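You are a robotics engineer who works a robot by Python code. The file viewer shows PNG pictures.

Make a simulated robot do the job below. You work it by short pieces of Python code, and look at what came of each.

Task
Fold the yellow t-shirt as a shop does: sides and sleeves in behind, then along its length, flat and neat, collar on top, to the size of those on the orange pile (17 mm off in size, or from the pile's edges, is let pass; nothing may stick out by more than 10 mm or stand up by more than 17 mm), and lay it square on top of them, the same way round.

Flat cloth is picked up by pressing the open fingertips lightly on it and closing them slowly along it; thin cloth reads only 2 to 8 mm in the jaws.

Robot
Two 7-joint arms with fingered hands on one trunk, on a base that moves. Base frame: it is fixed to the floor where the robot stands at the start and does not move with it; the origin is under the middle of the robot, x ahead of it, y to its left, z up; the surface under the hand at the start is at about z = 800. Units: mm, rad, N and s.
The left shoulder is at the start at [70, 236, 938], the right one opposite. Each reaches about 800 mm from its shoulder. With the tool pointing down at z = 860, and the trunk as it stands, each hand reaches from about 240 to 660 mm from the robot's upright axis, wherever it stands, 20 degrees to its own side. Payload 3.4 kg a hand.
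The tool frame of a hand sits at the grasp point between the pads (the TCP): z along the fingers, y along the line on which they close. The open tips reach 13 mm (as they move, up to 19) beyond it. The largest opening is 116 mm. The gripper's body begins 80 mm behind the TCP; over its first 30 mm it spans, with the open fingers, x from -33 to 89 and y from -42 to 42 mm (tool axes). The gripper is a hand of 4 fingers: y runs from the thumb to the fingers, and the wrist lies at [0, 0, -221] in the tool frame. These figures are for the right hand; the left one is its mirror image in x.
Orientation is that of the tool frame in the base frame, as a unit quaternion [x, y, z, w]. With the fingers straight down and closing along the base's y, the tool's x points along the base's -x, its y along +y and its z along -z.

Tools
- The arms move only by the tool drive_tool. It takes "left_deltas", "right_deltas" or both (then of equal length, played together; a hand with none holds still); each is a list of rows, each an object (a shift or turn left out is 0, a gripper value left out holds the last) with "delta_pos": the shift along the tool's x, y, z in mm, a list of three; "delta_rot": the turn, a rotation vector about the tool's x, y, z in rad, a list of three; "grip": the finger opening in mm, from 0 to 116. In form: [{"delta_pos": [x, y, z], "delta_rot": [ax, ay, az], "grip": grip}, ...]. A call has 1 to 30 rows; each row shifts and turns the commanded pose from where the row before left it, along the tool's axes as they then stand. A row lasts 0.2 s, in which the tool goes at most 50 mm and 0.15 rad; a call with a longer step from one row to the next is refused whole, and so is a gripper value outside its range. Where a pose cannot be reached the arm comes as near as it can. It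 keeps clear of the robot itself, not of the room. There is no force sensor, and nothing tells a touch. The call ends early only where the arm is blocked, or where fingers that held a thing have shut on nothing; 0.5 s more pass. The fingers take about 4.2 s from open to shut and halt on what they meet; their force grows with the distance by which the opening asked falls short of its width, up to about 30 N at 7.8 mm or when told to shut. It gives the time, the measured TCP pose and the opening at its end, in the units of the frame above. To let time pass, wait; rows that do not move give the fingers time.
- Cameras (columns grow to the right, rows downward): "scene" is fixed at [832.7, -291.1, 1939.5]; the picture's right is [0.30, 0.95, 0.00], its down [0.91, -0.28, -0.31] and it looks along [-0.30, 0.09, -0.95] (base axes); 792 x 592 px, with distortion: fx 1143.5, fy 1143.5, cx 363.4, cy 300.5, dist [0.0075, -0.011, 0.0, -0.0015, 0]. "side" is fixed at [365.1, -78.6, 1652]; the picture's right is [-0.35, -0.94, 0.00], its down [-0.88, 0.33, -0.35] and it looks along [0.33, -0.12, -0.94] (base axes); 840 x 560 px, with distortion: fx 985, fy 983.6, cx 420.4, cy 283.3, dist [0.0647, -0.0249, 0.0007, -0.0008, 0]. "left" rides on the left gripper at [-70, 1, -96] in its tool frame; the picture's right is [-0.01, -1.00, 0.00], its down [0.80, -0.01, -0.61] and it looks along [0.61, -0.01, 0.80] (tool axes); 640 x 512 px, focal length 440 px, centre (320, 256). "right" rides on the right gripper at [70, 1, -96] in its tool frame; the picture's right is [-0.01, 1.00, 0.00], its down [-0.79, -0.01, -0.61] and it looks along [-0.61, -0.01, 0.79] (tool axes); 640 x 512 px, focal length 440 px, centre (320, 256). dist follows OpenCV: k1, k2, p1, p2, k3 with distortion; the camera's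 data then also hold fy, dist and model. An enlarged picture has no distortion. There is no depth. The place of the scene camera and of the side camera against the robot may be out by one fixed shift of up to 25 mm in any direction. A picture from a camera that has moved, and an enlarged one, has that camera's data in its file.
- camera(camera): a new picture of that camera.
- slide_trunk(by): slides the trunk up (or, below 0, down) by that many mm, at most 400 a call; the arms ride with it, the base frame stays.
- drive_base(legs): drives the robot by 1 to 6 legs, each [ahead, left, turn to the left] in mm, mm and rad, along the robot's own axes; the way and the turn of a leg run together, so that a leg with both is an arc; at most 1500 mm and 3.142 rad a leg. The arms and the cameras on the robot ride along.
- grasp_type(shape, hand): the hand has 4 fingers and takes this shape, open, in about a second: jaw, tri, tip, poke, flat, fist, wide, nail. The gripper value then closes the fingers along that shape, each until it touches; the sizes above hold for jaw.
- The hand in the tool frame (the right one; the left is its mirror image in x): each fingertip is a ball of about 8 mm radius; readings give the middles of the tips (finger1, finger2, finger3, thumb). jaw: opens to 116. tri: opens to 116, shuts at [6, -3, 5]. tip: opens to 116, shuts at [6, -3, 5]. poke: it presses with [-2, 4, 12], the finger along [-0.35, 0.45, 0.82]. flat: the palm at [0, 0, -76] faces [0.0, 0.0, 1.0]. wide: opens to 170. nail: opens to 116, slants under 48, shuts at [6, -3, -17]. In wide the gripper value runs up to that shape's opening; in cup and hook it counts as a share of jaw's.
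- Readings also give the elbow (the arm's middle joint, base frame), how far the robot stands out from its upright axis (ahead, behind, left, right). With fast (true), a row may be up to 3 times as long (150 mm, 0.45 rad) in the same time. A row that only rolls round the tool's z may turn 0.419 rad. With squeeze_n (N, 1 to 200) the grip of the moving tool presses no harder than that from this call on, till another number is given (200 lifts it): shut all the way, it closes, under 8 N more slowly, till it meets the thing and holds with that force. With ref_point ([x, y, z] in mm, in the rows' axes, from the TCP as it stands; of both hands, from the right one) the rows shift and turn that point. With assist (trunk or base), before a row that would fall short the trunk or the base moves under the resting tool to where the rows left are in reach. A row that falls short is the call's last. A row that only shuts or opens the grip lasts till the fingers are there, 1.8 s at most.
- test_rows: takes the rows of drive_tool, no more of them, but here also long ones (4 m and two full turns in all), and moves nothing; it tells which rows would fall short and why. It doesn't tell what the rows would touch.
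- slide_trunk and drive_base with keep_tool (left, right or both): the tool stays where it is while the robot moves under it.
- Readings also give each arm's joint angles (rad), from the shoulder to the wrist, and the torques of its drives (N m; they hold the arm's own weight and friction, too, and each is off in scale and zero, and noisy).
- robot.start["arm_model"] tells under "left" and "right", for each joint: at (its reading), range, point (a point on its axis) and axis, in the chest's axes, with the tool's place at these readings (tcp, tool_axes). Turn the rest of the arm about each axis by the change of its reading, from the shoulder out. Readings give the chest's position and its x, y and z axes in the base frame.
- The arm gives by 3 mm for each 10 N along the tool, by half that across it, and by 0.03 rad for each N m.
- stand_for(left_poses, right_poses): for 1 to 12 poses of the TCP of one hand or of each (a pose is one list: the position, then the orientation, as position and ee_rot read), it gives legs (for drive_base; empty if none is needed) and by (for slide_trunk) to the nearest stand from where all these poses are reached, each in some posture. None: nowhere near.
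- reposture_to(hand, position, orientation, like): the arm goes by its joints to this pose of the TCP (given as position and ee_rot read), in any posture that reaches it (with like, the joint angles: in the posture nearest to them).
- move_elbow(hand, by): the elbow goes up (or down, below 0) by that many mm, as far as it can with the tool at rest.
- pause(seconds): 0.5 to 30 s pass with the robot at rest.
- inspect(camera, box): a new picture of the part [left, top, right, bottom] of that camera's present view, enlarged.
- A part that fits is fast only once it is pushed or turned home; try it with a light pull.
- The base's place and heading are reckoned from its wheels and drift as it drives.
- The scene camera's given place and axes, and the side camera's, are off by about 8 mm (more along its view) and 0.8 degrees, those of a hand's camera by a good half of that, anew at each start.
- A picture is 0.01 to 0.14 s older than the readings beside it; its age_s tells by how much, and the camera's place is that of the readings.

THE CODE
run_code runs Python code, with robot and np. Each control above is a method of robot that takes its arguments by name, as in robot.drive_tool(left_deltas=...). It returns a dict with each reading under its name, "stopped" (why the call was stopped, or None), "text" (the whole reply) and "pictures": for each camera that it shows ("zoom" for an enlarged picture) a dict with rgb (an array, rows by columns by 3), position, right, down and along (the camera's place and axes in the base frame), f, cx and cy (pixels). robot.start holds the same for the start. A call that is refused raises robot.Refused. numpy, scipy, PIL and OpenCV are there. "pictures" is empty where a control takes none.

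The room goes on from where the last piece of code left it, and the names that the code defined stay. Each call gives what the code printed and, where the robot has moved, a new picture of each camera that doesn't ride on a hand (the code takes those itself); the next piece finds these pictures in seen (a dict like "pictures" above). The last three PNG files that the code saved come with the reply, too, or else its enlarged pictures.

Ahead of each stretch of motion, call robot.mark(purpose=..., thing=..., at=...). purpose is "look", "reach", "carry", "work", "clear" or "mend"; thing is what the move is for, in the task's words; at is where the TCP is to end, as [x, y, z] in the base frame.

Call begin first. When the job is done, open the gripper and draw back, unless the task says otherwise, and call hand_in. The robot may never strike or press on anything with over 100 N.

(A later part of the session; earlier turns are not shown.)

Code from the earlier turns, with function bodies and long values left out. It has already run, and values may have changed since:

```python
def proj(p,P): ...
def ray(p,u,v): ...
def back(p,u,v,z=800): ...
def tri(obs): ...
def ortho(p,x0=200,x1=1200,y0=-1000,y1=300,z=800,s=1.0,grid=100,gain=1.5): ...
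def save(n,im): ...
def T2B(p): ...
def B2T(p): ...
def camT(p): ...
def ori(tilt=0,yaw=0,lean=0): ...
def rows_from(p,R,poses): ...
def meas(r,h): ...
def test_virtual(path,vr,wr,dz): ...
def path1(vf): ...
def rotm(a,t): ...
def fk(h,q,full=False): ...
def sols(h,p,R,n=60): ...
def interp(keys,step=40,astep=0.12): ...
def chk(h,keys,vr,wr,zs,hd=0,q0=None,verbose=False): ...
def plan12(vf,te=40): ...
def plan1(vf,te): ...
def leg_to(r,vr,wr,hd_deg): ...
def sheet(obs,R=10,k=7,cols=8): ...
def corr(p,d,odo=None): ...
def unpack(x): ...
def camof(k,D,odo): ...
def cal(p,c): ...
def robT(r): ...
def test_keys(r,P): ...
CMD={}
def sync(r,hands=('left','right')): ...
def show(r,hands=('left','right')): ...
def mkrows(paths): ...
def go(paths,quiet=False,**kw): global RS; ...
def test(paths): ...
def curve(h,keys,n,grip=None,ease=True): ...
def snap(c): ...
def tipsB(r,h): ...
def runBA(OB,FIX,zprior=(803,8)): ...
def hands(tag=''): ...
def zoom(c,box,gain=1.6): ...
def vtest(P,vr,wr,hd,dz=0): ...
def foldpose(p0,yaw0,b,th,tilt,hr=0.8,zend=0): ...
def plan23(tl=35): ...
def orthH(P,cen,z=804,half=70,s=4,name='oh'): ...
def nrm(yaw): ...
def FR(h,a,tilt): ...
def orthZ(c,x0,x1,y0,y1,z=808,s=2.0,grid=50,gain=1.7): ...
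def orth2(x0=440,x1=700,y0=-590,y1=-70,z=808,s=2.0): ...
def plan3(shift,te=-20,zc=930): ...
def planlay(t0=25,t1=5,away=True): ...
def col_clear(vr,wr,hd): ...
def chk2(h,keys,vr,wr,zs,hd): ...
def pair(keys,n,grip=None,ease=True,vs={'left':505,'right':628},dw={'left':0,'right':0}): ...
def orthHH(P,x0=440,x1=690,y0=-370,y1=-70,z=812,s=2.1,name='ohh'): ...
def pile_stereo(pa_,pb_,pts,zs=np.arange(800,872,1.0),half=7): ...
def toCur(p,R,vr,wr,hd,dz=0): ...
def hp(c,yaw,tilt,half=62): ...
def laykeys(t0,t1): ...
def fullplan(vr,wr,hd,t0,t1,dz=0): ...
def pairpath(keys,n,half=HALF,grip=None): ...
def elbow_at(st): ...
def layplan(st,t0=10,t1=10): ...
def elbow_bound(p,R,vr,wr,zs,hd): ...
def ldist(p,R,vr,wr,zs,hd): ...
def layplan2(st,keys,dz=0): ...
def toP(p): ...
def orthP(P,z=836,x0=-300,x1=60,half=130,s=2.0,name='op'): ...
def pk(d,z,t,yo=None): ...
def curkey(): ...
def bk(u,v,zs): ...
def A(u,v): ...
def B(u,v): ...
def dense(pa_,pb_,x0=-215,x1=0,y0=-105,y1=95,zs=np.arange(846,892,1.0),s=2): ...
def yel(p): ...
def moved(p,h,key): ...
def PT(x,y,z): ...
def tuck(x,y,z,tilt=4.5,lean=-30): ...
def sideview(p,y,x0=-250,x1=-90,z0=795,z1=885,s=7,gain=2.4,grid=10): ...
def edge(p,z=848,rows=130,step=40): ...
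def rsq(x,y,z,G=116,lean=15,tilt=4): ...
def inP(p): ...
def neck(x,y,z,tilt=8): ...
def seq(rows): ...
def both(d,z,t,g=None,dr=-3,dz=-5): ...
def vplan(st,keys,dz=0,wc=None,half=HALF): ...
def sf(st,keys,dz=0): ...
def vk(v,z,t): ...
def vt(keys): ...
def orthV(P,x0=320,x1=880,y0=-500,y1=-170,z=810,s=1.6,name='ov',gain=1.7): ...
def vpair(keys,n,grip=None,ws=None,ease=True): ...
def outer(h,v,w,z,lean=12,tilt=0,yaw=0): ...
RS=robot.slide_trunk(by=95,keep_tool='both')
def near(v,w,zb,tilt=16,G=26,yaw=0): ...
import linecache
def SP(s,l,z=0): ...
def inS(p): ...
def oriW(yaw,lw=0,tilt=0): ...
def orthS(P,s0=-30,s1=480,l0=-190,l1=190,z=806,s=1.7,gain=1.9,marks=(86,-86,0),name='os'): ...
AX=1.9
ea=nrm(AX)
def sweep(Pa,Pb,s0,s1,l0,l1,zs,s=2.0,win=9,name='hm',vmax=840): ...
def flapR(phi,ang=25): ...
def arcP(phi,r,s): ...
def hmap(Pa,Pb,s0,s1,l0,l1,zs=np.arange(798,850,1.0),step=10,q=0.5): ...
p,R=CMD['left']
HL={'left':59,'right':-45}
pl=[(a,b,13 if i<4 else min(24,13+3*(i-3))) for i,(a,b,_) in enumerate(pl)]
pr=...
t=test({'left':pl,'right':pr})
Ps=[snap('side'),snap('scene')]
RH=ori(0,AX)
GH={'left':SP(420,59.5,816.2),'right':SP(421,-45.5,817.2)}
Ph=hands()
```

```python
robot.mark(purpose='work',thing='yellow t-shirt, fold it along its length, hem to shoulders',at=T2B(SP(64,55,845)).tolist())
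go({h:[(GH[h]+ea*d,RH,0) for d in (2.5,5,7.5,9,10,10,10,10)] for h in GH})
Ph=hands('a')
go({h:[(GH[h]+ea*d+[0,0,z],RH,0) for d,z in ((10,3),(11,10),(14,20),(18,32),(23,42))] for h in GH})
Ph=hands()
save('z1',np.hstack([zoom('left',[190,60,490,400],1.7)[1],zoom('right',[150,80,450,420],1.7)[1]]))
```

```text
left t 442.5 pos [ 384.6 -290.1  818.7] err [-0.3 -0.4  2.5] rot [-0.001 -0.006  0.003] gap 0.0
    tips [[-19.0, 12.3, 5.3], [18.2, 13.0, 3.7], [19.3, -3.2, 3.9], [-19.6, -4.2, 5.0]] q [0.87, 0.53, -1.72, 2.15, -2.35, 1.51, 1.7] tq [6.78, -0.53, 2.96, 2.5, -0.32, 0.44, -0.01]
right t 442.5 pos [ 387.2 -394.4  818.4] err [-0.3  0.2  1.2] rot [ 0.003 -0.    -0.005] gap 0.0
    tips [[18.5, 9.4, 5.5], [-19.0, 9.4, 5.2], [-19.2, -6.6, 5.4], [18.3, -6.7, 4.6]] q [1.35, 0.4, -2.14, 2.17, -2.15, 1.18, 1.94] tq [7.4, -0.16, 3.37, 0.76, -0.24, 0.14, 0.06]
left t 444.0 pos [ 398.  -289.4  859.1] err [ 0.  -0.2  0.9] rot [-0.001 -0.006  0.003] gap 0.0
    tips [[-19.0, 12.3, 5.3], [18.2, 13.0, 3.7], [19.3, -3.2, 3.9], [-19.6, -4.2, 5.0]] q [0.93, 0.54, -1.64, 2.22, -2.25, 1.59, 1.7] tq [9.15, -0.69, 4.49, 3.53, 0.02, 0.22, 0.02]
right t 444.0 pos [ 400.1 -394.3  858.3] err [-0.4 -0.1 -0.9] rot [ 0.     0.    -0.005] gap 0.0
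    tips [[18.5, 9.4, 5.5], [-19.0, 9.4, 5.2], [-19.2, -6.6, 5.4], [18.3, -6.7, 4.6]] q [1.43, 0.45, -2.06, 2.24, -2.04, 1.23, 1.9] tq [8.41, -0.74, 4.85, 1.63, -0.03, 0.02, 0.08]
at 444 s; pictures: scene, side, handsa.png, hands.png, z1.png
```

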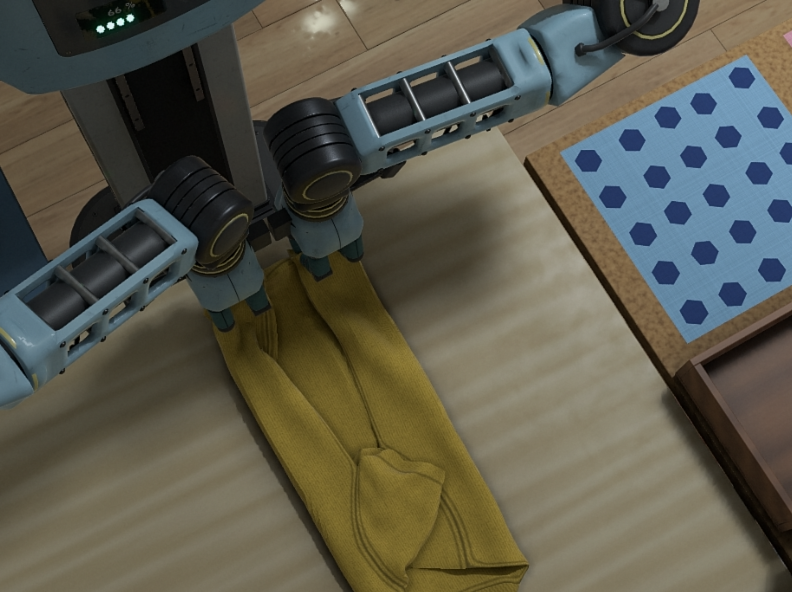

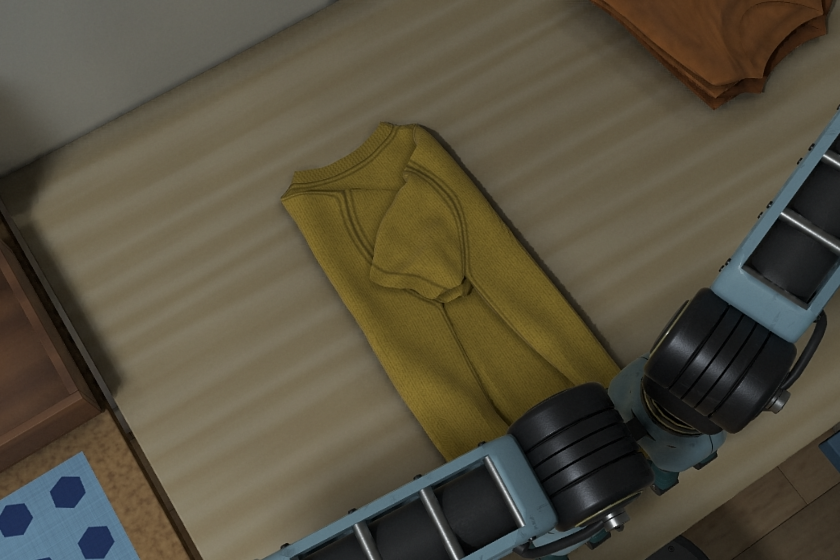

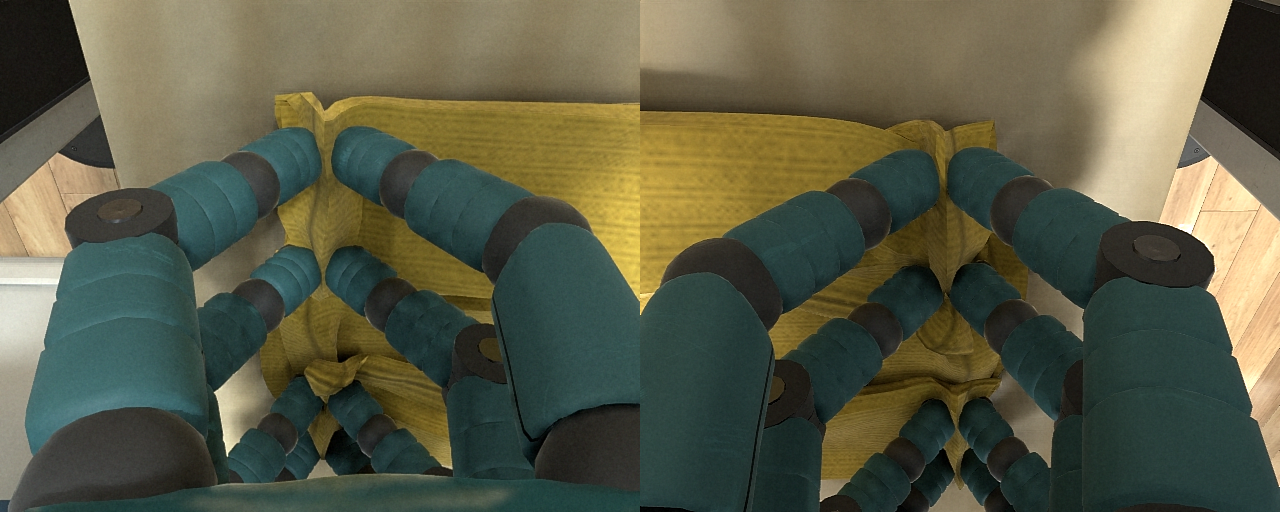

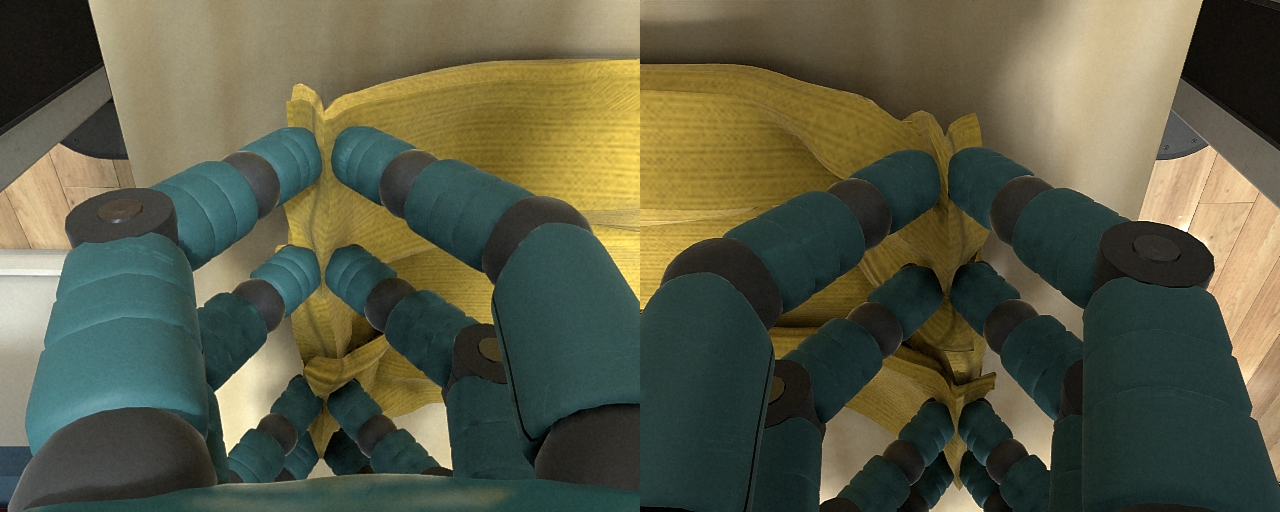

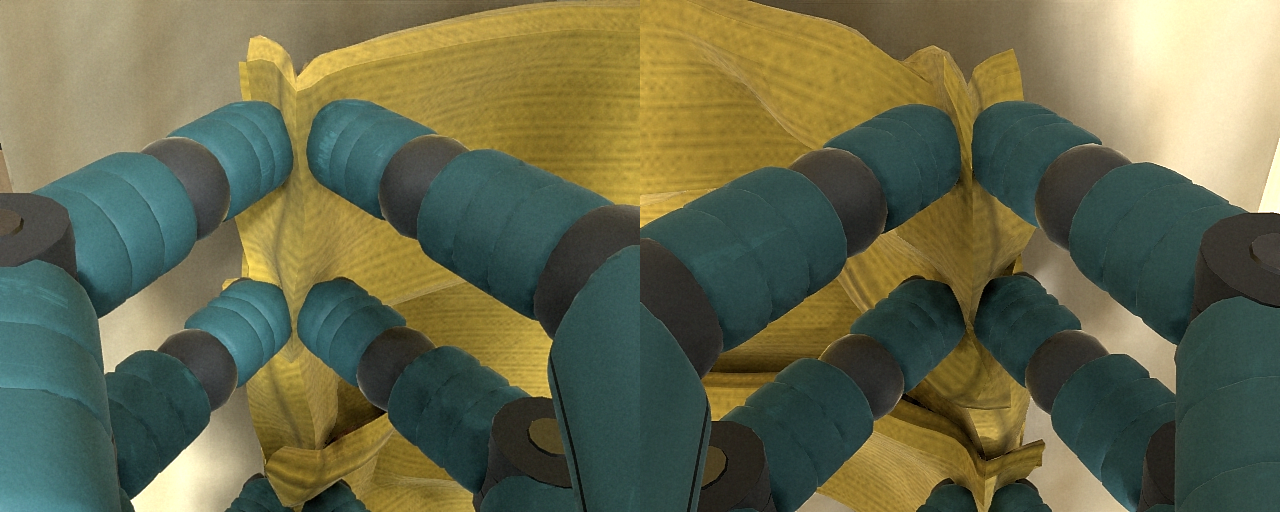

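```python
def spair(keys,n,grip=0,ease=True,yaw=None):
    return {h:curve(h,[(SP(s,HS[h]+dl,z),ori(t,AX if yaw is None else yaw)) for s,dl,z,t in keys],n,grip,ease) for h in ('left','right')}
HS={'left':59.5,'right':-45.5}
paths=spair([(360,-1,908,0),(310,-3,940,0)],7)
t=test(paths); print(t)
print(col_clear(251,-343,1.5))
if 'every row' in t:
    go(paths)
    if not RS['stopped']:
        RS=robot.drive_base(legs=[[110,0,0]]); print(RS['stopped'],robT(RS)); sync(RS); show(RS)
Ph=hands()
Ps=[snap('side'),snap('scene')]; orthS(Ps)
print({h:inS(CMD[h][0]) for h in CMD})
```

```text
every row is in reach
(155, 85)
left t 446.3 pos [ 484.5 -289.2  941.1] err [-0.5  0.2  1.1] rot [ 0.002 -0.006  0.003] gap 0.0
    tips [[-19.0, 12.3, 5.3], [18.2, 13.0, 3.7], [19.3, -3.2, 3.9], [-19.6, -4.2, 5.0]] q [1.13, 0.52, -1.43, 2.09, -1.96, 1.69, 1.52] tq [10.25, -0.71, 5.36, 2.21, -0.12, 0.18, 0.02]
right t 446.3 pos [ 488.5 -395.   940. ] err [-0.  -0.7  0. ] rot [ 0.     0.    -0.005] gap 0.0
    tips [[18.5, 9.4, 5.5], [-19.0, 9.4, 5.2], [-19.2, -6.6, 5.4], [18.3, -6.7, 4.6]] q [1.62, 0.53, -1.89, 2.11, -1.69, 1.3, 1.59] tq [9.43, -0.18, 5.68, 0.23, -0.11, -0.01, 0.1]
None (np.float64(252.74307566428183), np.float64(-341.0710449506952), 1243.8, np.float64(1.3363955241135907))
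left t 448.4 pos [ 595.9 -286.6  941. ] err [0. 0. 0.] rot [0. 0. 0.] gap 0.0
    tips [[-19.0, 12.3, 5.3], [18.2, 13.0, 3.7], [19.3, -3.2, 3.9], [-19.6, -4.2, 5.0]] q [1.13, 0.52, -1.43, 2.09, -1.96, 1.68, 1.53] tq [10.62, -0.29, 5.2, 2.14, -0.12, 0.12, -0.04]
right t 448.4 pos [ 600.2 -393.   940.2] err [0. 0. 0.] rot [0. 0. 0.] gap 0.0
    tips [[18.5, 9.4, 5.5], [-19.0, 9.4, 5.2], [-19.2, -6.6, 5.4], [18.3, -6.7, 4.6]] q [1.62, 0.53, -1.89, 2.11, -1.69, 1.3, 1.59] tq [9.51, -0.18, 5.87, 0.03, -0.05, -0.03, 0.01]
{'left': array([199.1,  55.5]), 'right': array([198.4, -50.9])}
at 448 s; pictures: scene, side, hands.png, os.png
```

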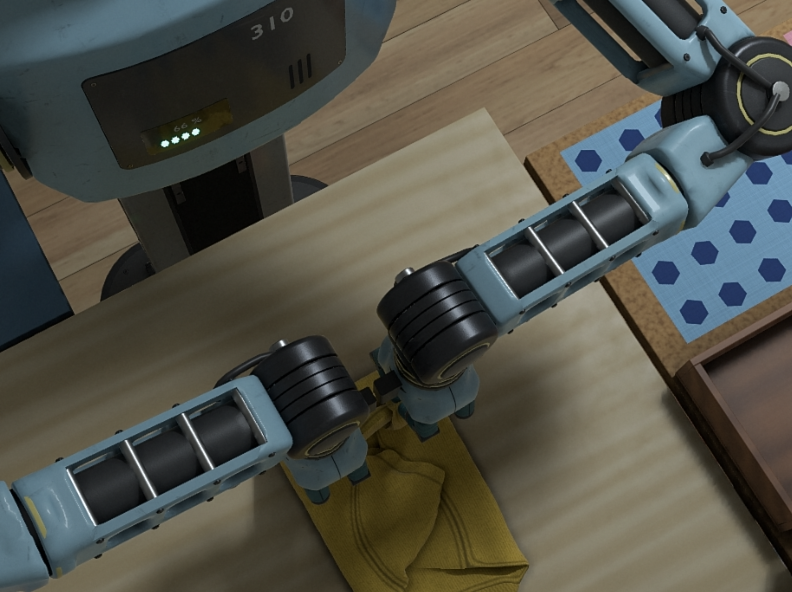

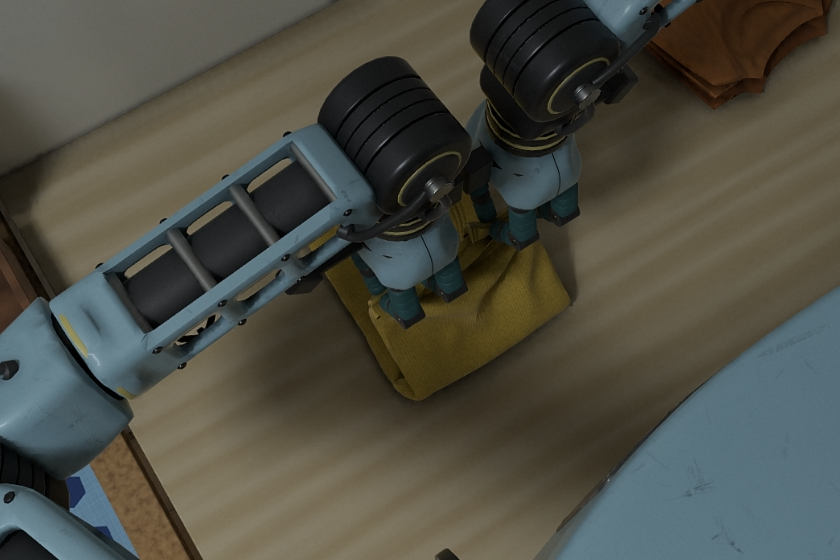

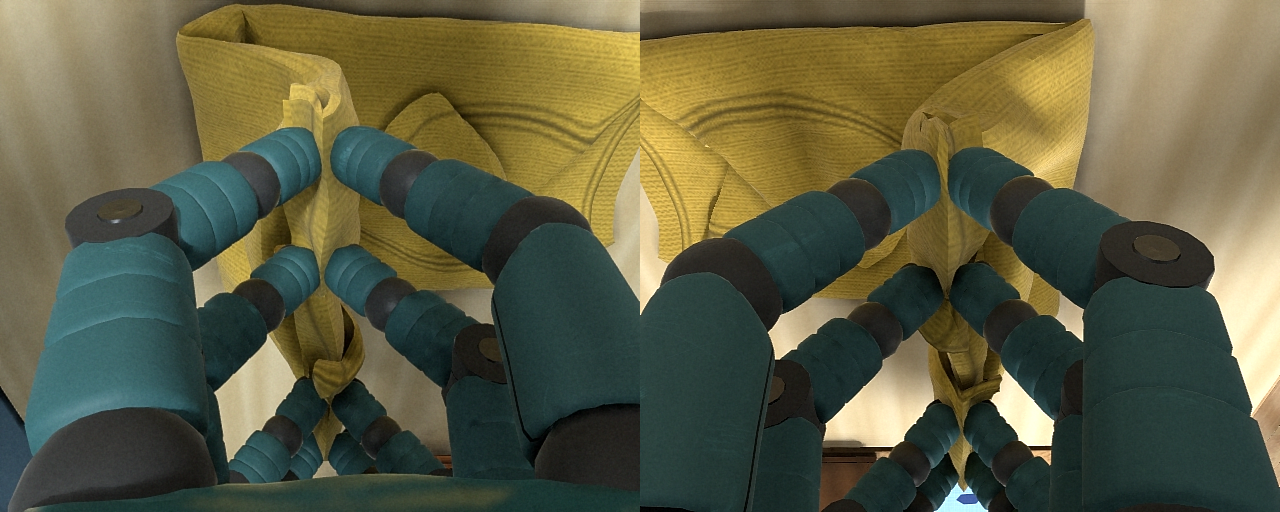

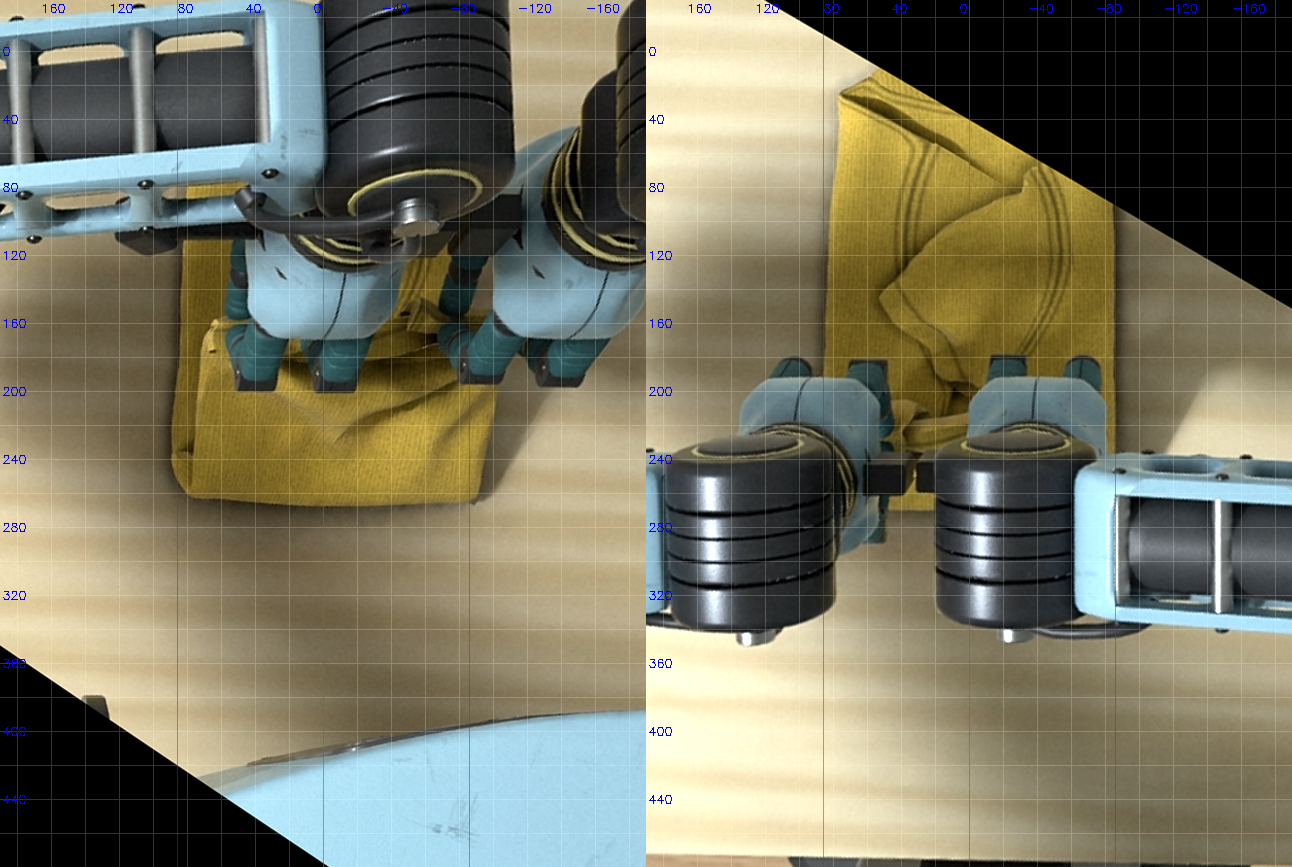

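```python
HS={'left':55.5,'right':-50.5}
paths=spair([(150,-1,942,-2),(105,-2,912,-5),(78,-3,870,-6),(71,-3,847,-5)],13)
t=test(paths); print(t)
if 'every row' in t: go(paths)
Ph=hands()
Ps=[snap('side'),snap('scene')]; orthS(Ps,s1=300,s=2.0,l0=-150,l1=150,z=812)
orthS([Ph['left'],Ph['right']],s0=-20,s1=200,l0=-110,l1=110,z=812,s=2.7,gain=1.7,name='os2')
```

```text
every row is in reach
left t 451.5 pos [ 724.4 -285.4  846.2] err [ 0.4  0.1 -0.8] rot [-0.002 -0.     0.002] gap 0.0
    tips [[-19.0, 12.3, 5.3], [18.2, 13.0, 3.7], [19.3, -3.2, 3.9], [-19.6, -4.2, 5.0]] q [1.09, 0.29, -1.45, 1.31, -1.93, 1.47, 1.02] tq [12.75, -0.78, 5.14, 2.66, -0.1, 0.11, -0.04]
right t 451.5 pos [ 728.6 -391.1  846.2] err [ 1.1  0.3 -0.8] rot [-0.     0.004 -0.001] gap 0.0
    tips [[18.5, 9.4, 5.5], [-19.0, 9.4, 5.2], [-19.2, -6.6, 5.4], [18.3, -6.7, 4.6]] q [1.39, 0.31, -1.88, 1.34, -1.58, 1.22, 1.04] tq [12.03, -0.35, 5.49, 0.21, -0.14, -0.03, 0.09]
at 452 s; pictures: scene, side, hands.png, os.png, os2.png
```

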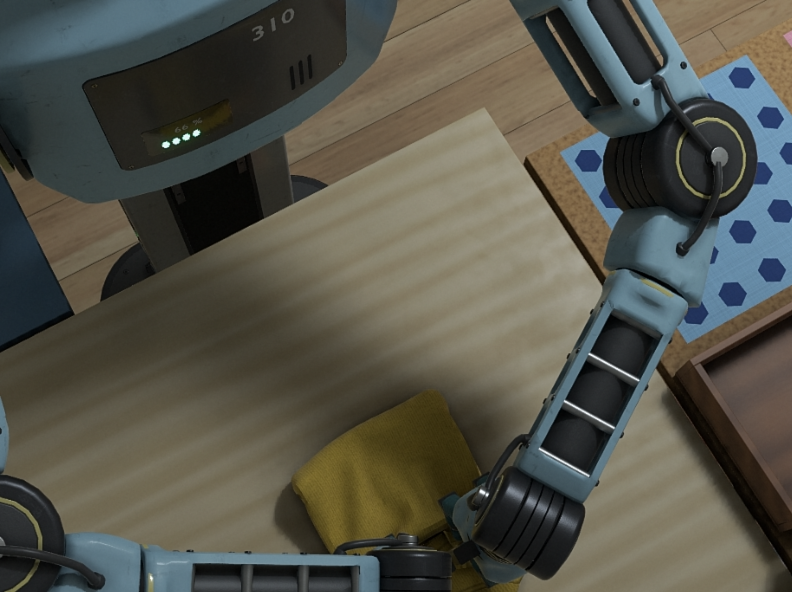

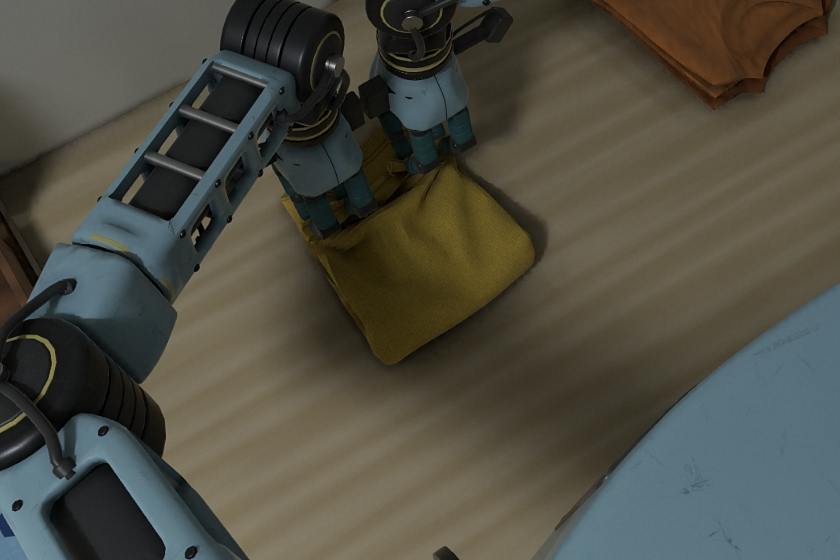

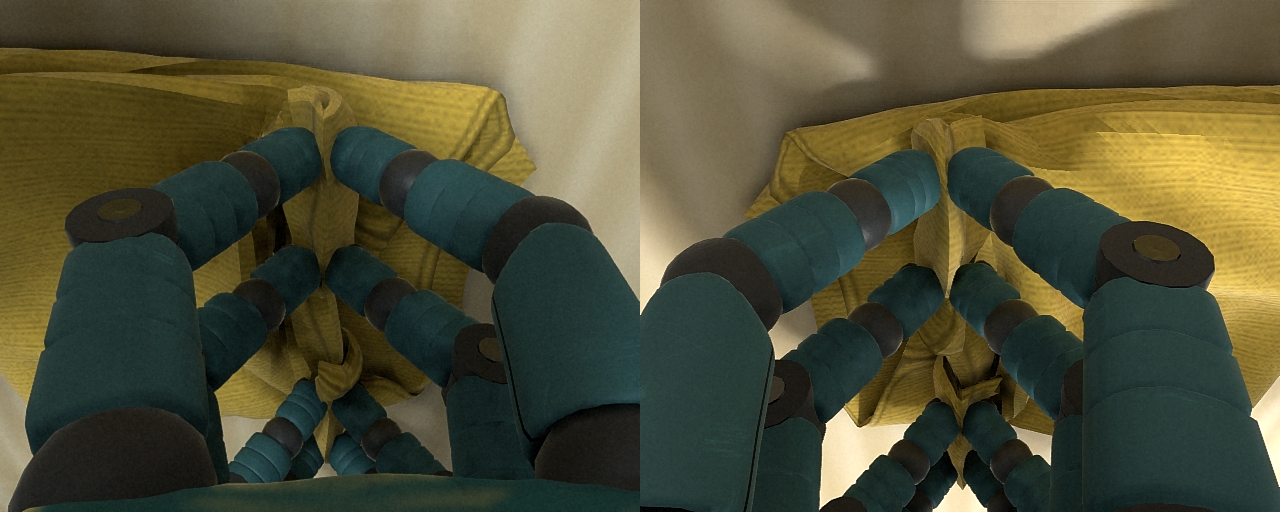

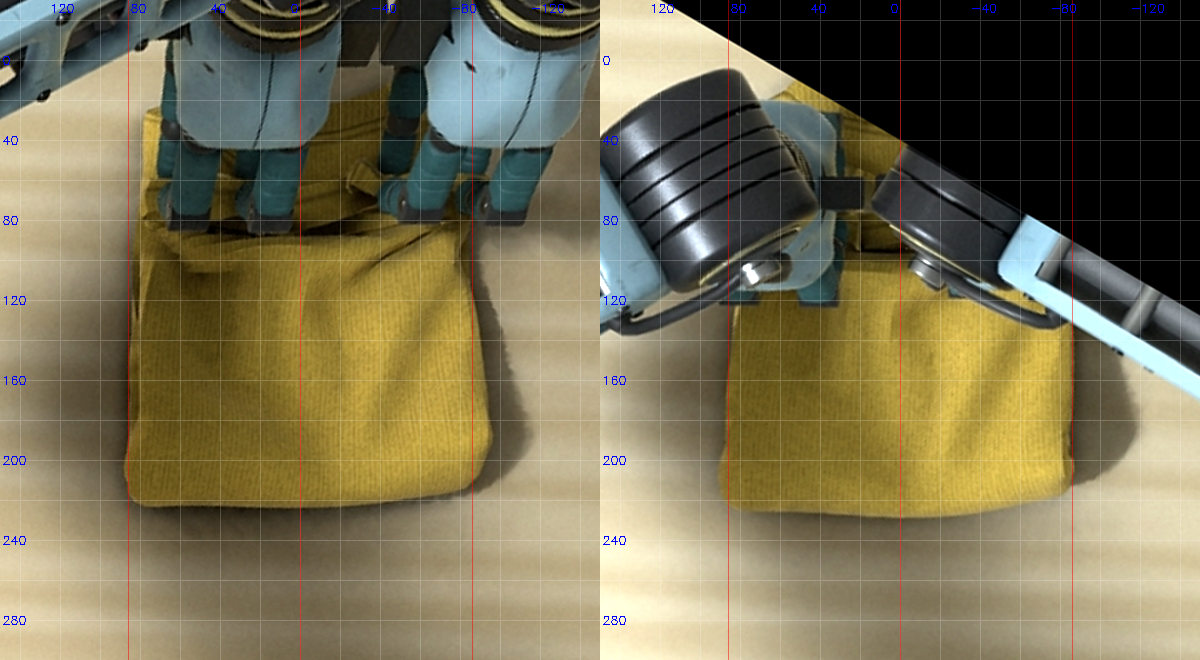

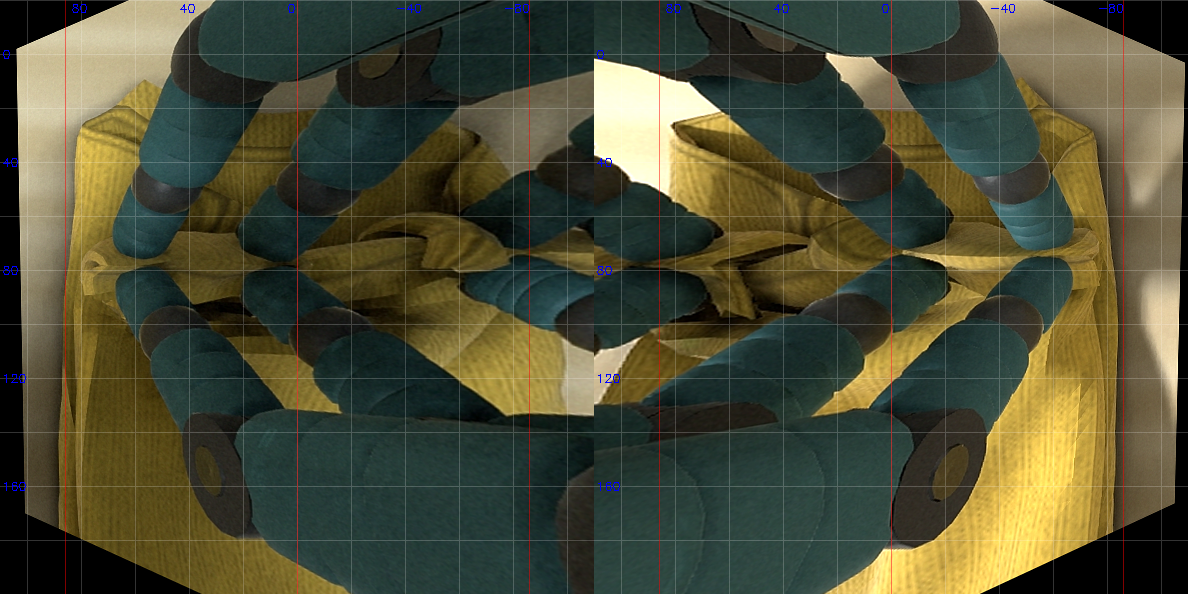

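```python
ZB,ib=zoom('side',[280,130,560,380],2.4); save('z1',ib)
ZA,ia=zoom('scene',[270,380,500,560],2.4); save('z2',ia)
hmap(ZB,ZA,110,240,-100,100,zs=np.arange(798,875,1.0))
save('z3',np.hstack([zoom('left',[190,60,430,440],1.9)[1],zoom('right',[200,90,440,470],1.7)[1]]))
```

```text
100   90   80   70   60   50   40   30   20   10    0  -10  -20  -30  -40  -50  -60  -70  -80  -90
 110    .    .    .    .    .   29    .    .    .    .   37    .    .    .    .    .    .    .    .    .
 120    .    .    .    .    .    .    .    .    .   32   34    .    .    .    .    .    .    .    .    .
 130    .    .   22    .    .    .    .    .   30   30   31   24   23    .    .    .    .    .    .    .
 140    6   11   11    .   24   23   23   27   28   28   29   26   25    .   37   37    .    .    .    .
 150   11   12   12    .    .   24   23   26   26   27   29   28   27    .   37   30   29    .   24   24
 160   16   16   15   34    .    .   24   25   24   25   29   29   29   37   37   31   31    .   27   27
 170   17   18   18   36    .    .    .   25   24   25   29   30   30   38   37   32    .    .   31   31
 180   18   19   19   38   38    .    .    .    .   26   28   30    .   38   34    .    .   44   36   36
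 190   23   21   20   39   39   39   38   36    .    .   29   31   37   37   35    .   44   46   47   38
 200   23   24   24   37   38   39   39   38   36   34   32    .   37   38   39   42   44   46   48    .
 210   10    .    .    .    .    .    .    .   36   35   34   35   37   38   39    .    .    .    .   -1
 220   10    9   36   17   17   18   18   19   20   21   22   22   23   23   23   22   20   19    .   -1
 230    9    9    8    7   17   18   18   19   20   21   22   23   23   23   23   22   21   19    .    0
at 452 s; pictures: z1.png, z2.png, z3.png
```

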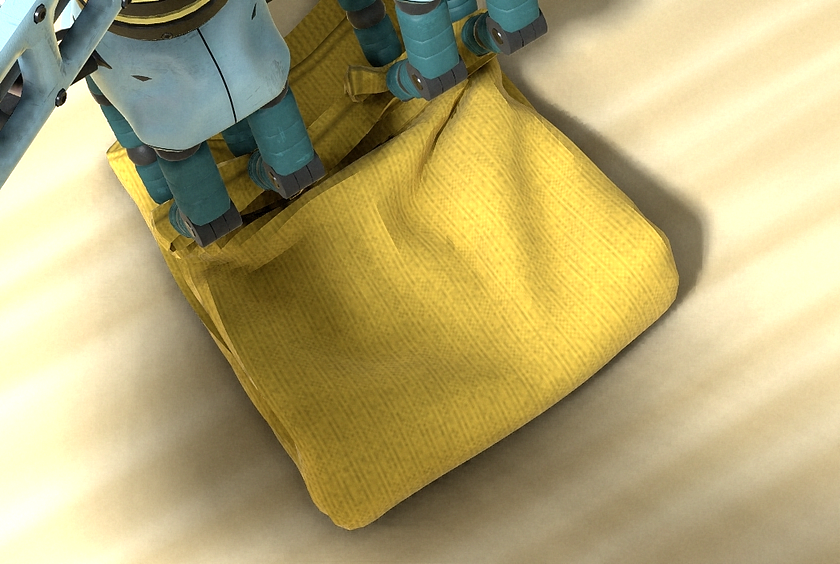

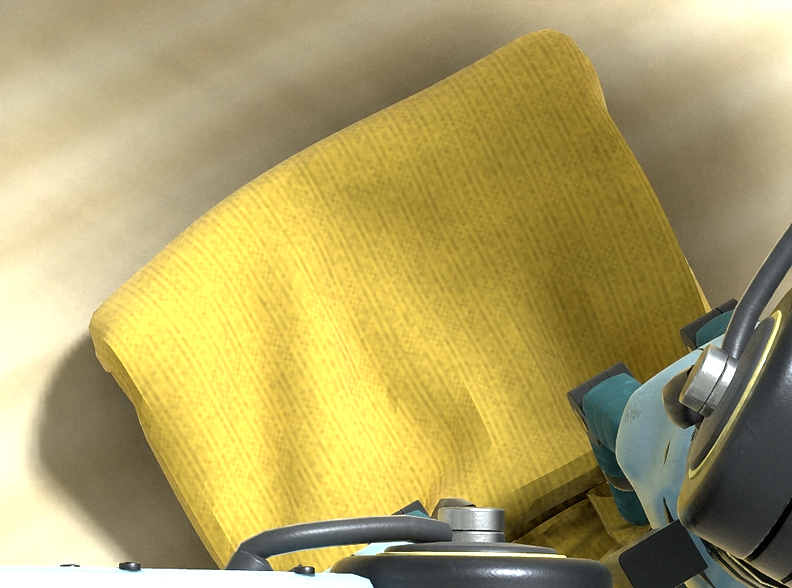

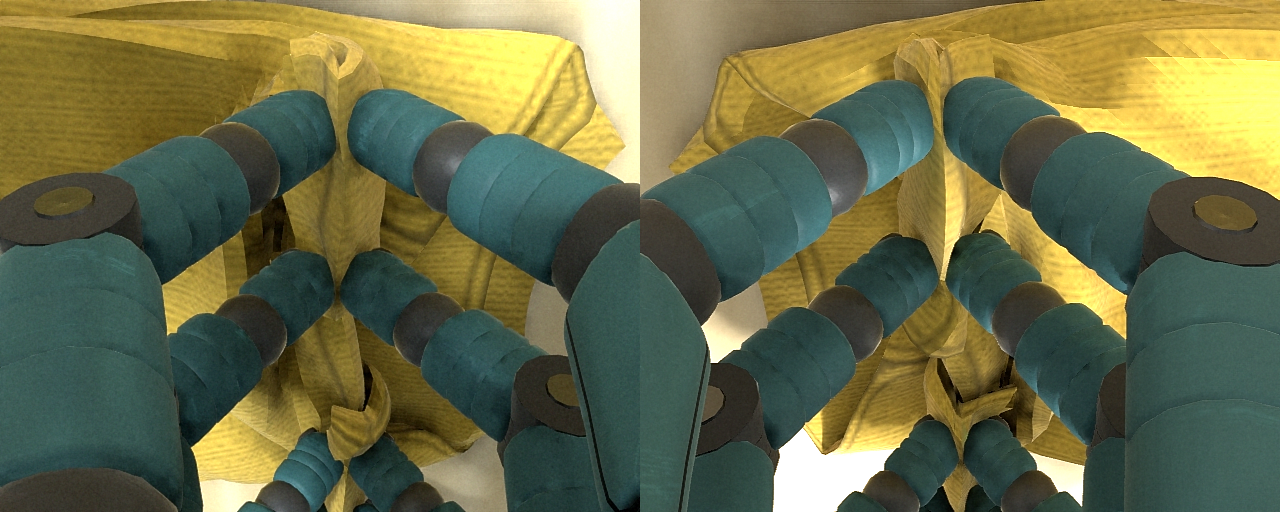

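```python
HS={'left':52.5,'right':-53.5}
robot.mark(purpose='work',thing='yellow t-shirt, lay the hem out flat over the shoulders',at=T2B(SP(20,52,838)).tolist())
ks_=[(68,847,-5,0),(65,846,-4,0),(63,845,-4,24),(59,844,-3,24),(55,843,-2,24),(51,842,-1,24),(47,841,0,24),(43,840,1,24),(39,840,2,24)]
paths={h:[(SP(s,HS[h],z),ori(t,AX),g) for s,z,t,g in ks_] for h in HS}
t=test(paths); print(t)
if 'every row' in t: go(paths)
Ph=hands()
ZB,ib=zoom('side',[260,100,560,380],2.4); save('z1',ib)
```

```text
every row is in reach
left t 454.0 pos [ 757.  -285.1  839.7] err [ 1.  -0.8 -0.3] rot [-0.    -0.001  0.003] gap 25.3
    tips [[-18.5, 20.2, 5.2], [18.3, 19.8, 4.1], [19.0, -20.6, 4.9], [-18.7, -19.9, 4.0]] q [1.1, 0.27, -1.48, 1.26, -2.03, 1.38, 1.02] tq [13.91, -0.69, 5.18, 2.31, -0.22, 0.07, 0.08]
right t 454.0 pos [ 760.  -390.   839.6] err [ 0.4  0.3 -0.4] rot [ 0.003  0.002 -0.002] gap 24.2
    tips [[18.3, 20.0, 5.0], [-18.4, 19.7, 3.3], [-19.0, -20.5, 4.3], [17.7, -20.3, 5.5]] q [1.39, 0.29, -1.9, 1.3, -1.68, 1.14, 1.06] tq [12.7, -1.03, 5.29, 0.03, -0.18, -0.1, 0.05]
at 456 s; pictures: scene, side, hands.png, z1.png
```

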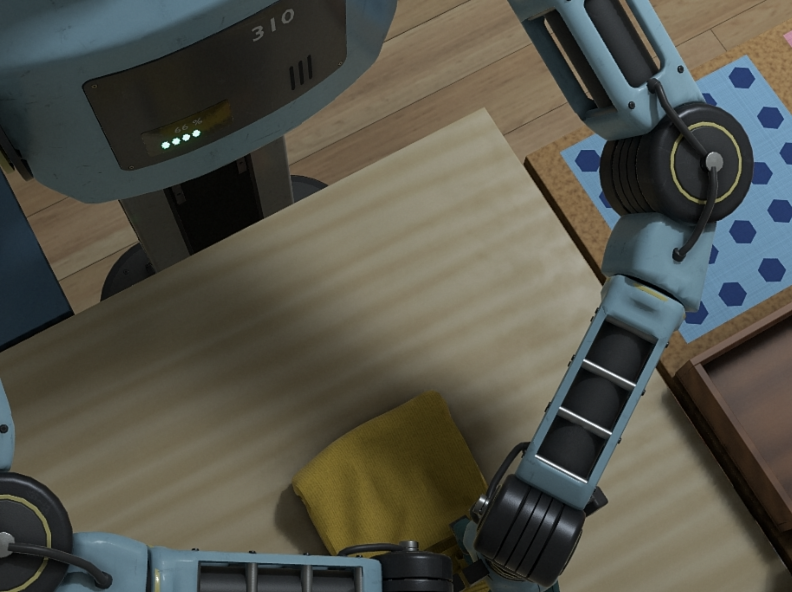

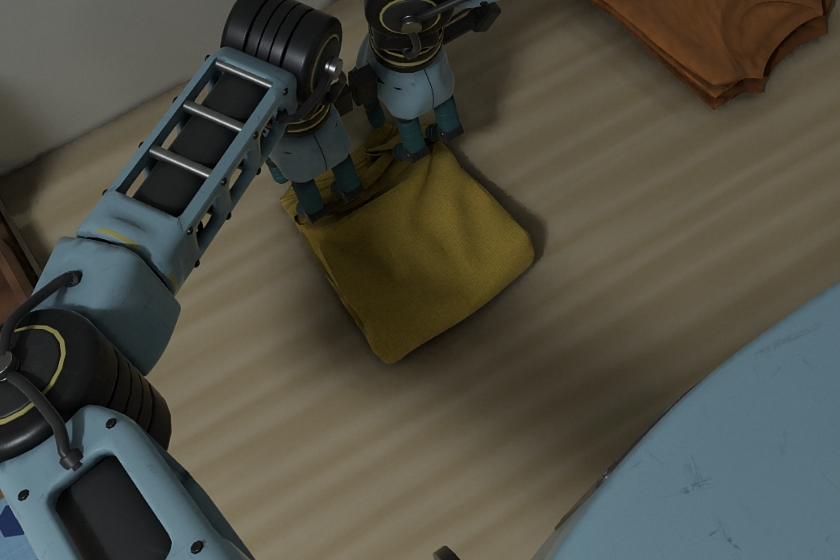

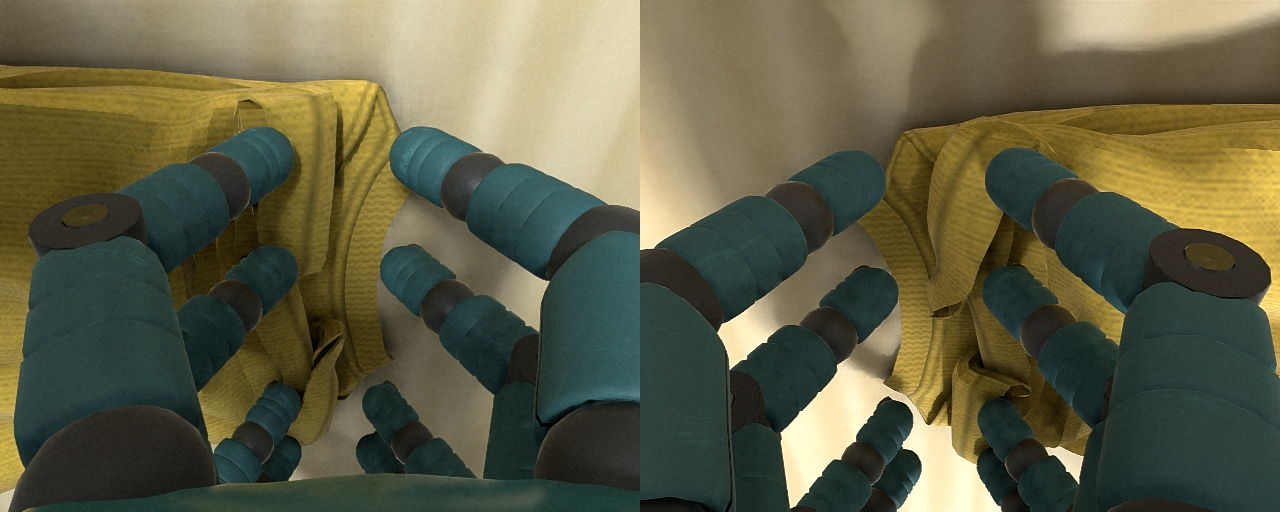

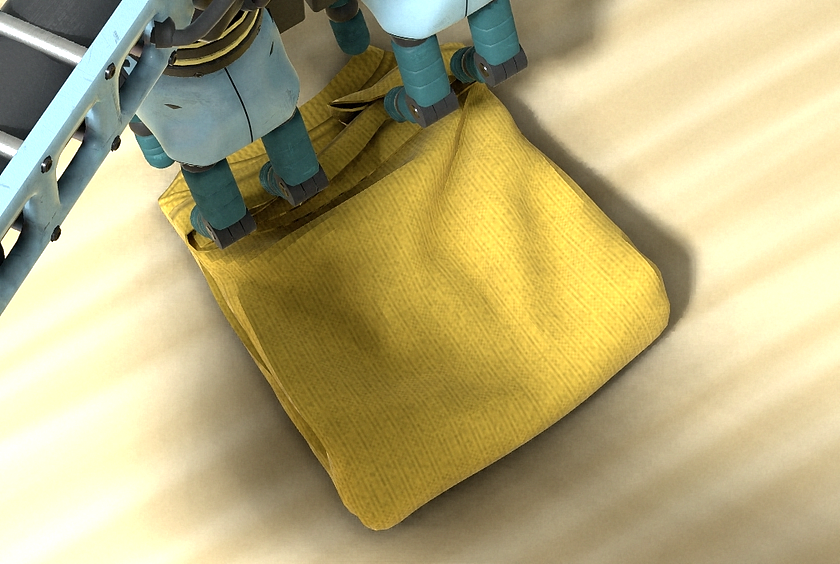

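```python
ZB,ib=zoom('side',[290,130,460,260],2.6); save('z1',ib)
ZL,il=zoom('left',[130,70,370,290],2.2); ZL2,il2=zoom('left',[150,270,390,490],2.2); save('z2',np.hstack([il,il2]))
ZR,ir=zoom('right',[240,100,480,320],1.8); ZR2,ir2=zoom('right',[240,280,480,500],1.8); save('z3',np.hstack([ir,ir2]))
```

```text
at 456 s; pictures: z1.png, z2.png, z3.png
```

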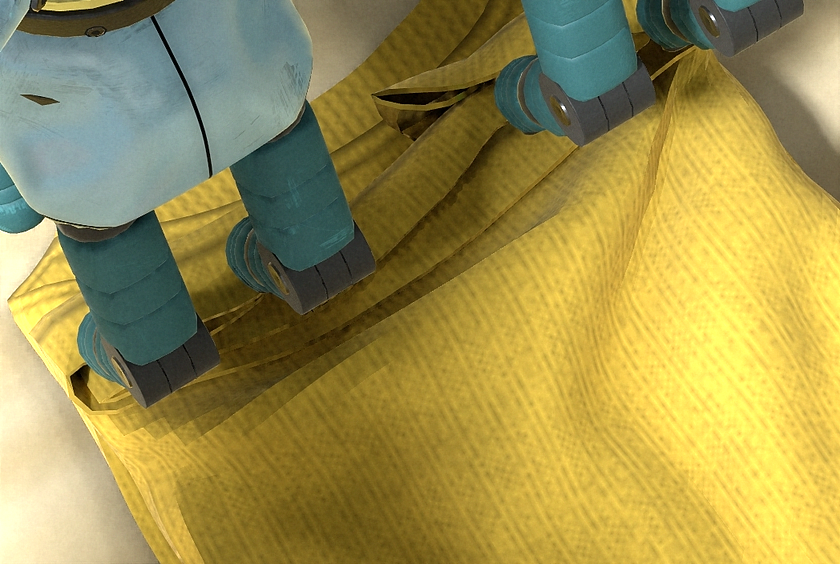

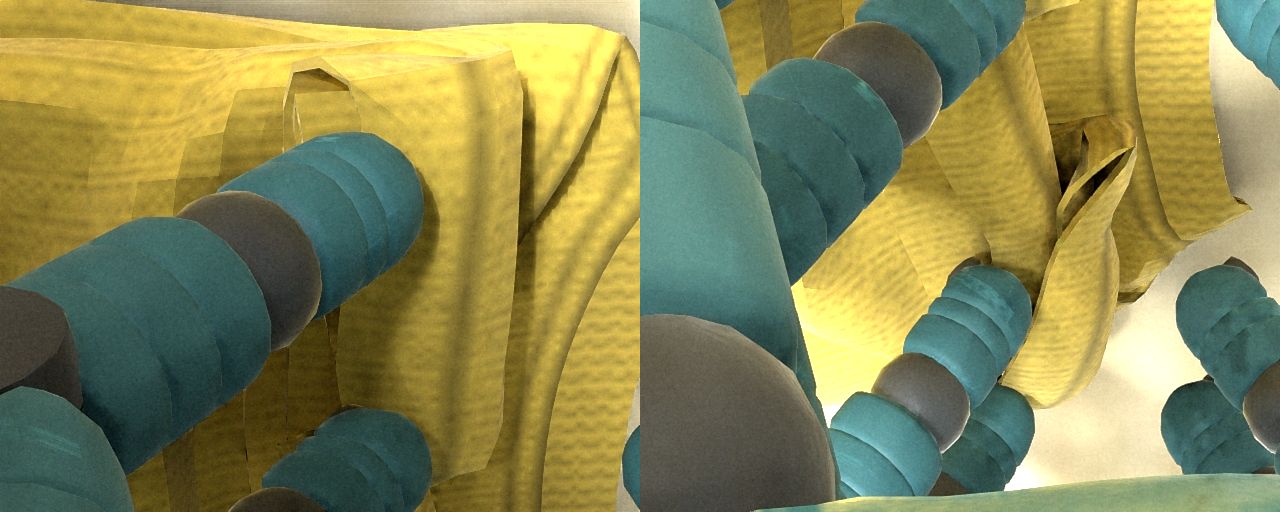

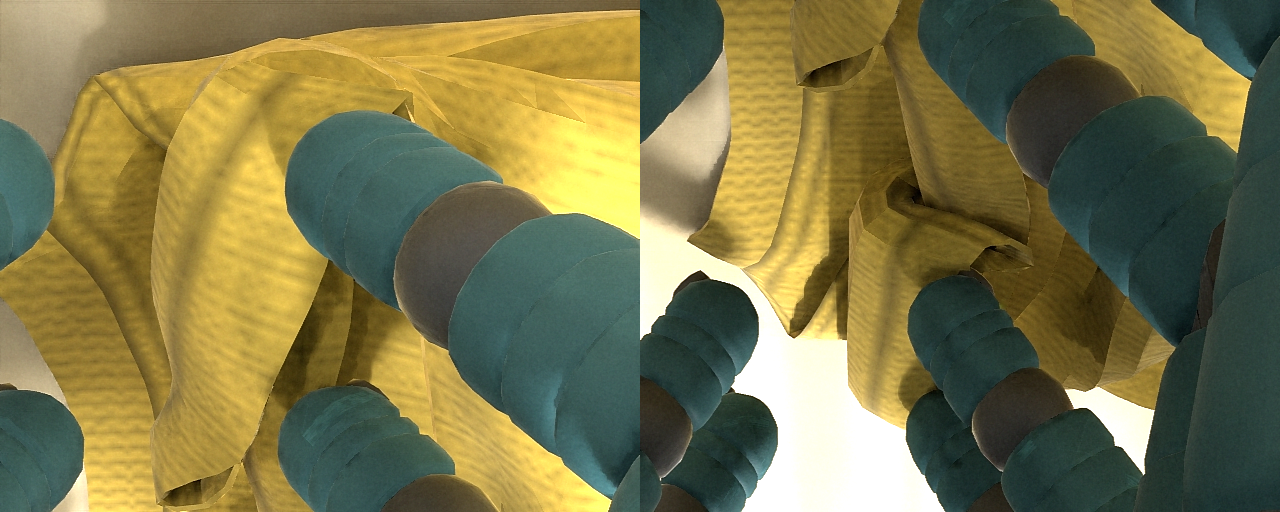

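```python
for n,o in dict(Lopen=[(ZB,76,368),(ZL,322,62)],Lin=[(ZL,487,467),(ZR2,212,208)],Rtip=[(ZB,373,95),(ZR,160,502)],Rtip2=[(ZL2,496,147),(ZR,160,502)],Rrear=[(ZL2,420,225),(ZR,240,462)],Lrear=[(ZB,265,292),(ZR2,388,248)]).items():
    X,e=tri(o); print(n,X.round(1),np.round(e,1),inS(X))
orthS([Ph['left']],s0=0,s1=130,l0=-20,l1=100,z=817,s=4.5,gain=2.0,name='z1')
orthS([Ph['right']],s0=0,s1=130,l0=-100,l1=20,z=830,s=4.5,gain=1.7,name='z2')
```

```text
Lopen [ 734.7 -256.8  830.8] [4. 4.] [59.4 80.8]
Lin [ 754.7 -315.2  820.7] [0.8 0.8] [41.3 21.8]
Rtip [ 763.1 -349.3  823.7] [0.8 0.8] [ 34.1 -12.6]
Rtip2 [ 764.3 -346.2  821.3] [0.3 0.3] [32.7 -9.6]
Rrear [ 752.1 -360.2  826.3] [0.1 0.1] [ 45.4 -23.2]
Lrear [ 728.4 -306.4  824.3] [4.8 4.8] [67.3 31.4]
at 456 s; pictures: z1.png, z2.png
```

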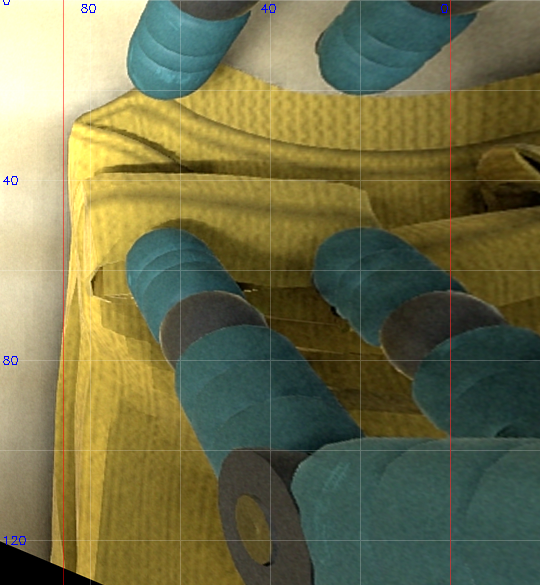

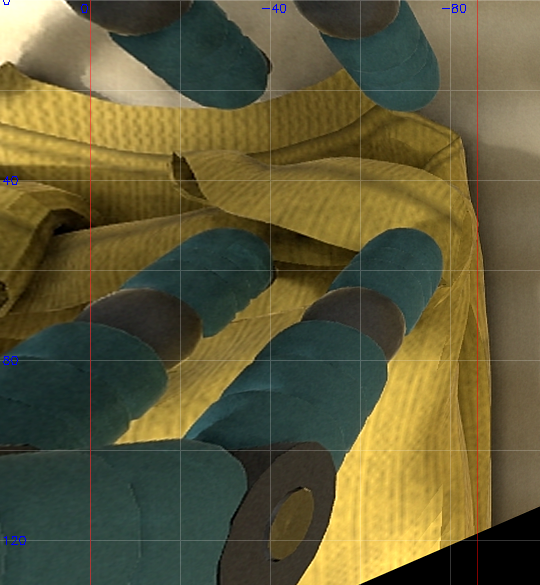

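```python
K={'left':[(37,833),(20,832.5),(4,831),(-8,829)],'right':[(35,834.5),(18,834),(2,832),(-10,830)]}
paths={h:curve(h,[(SP(K[h][0][0],HS[h],K[h][0][1]),ori(2,AX))],2,24,ease=False) for h in K}
for h in K:
    sv=CMD[h]; CMD[h]=paths[h][-1][:2]; paths[h]+=curve(h,[(SP(s,HS[h],z),ori(t,AX)) for (s,z),t in zip(K[h][1:],(3,4,5))],9,24); CMD[h]=sv
t=test(paths); print(t)
if 'every row' in t: go(paths)
Ph=hands()
ZB,ib=zoom('side',[260,100,560,380],2.4); save('z1',ib)
```

```text
every row is in reach
left t 458.4 pos [ 804.1 -283.3  828.5] err [ 1.1 -0.5 -0.5] rot [-0.003  0.003  0.002] gap 25.3
    tips [[-18.5, 20.2, 5.2], [18.3, 19.8, 4.1], [19.0, -20.6, 4.9], [-18.7, -19.9, 4.0]] q [1.12, 0.16, -1.47, 1.0, -2.03, 1.3, 0.88] tq [14.48, -1.24, 4.49, 2.23, -0.2, 0.03, -0.01]
right t 458.4 pos [ 808.9 -388.5  829.2] err [ 0.4  0.1 -0.8] rot [-0.     0.006 -0.001] gap 24.2
    tips [[18.3, 20.0, 5.0], [-18.4, 19.7, 3.3], [-19.0, -20.5, 4.3], [17.7, -20.3, 5.5]] q [1.34, 0.18, -1.88, 1.02, -1.66, 1.11, 0.91] tq [13.37, -0.39, 4.97, -0.21, -0.15, -0.13, 0.09]
at 459 s; pictures: scene, side, hands.png, z1.png
```

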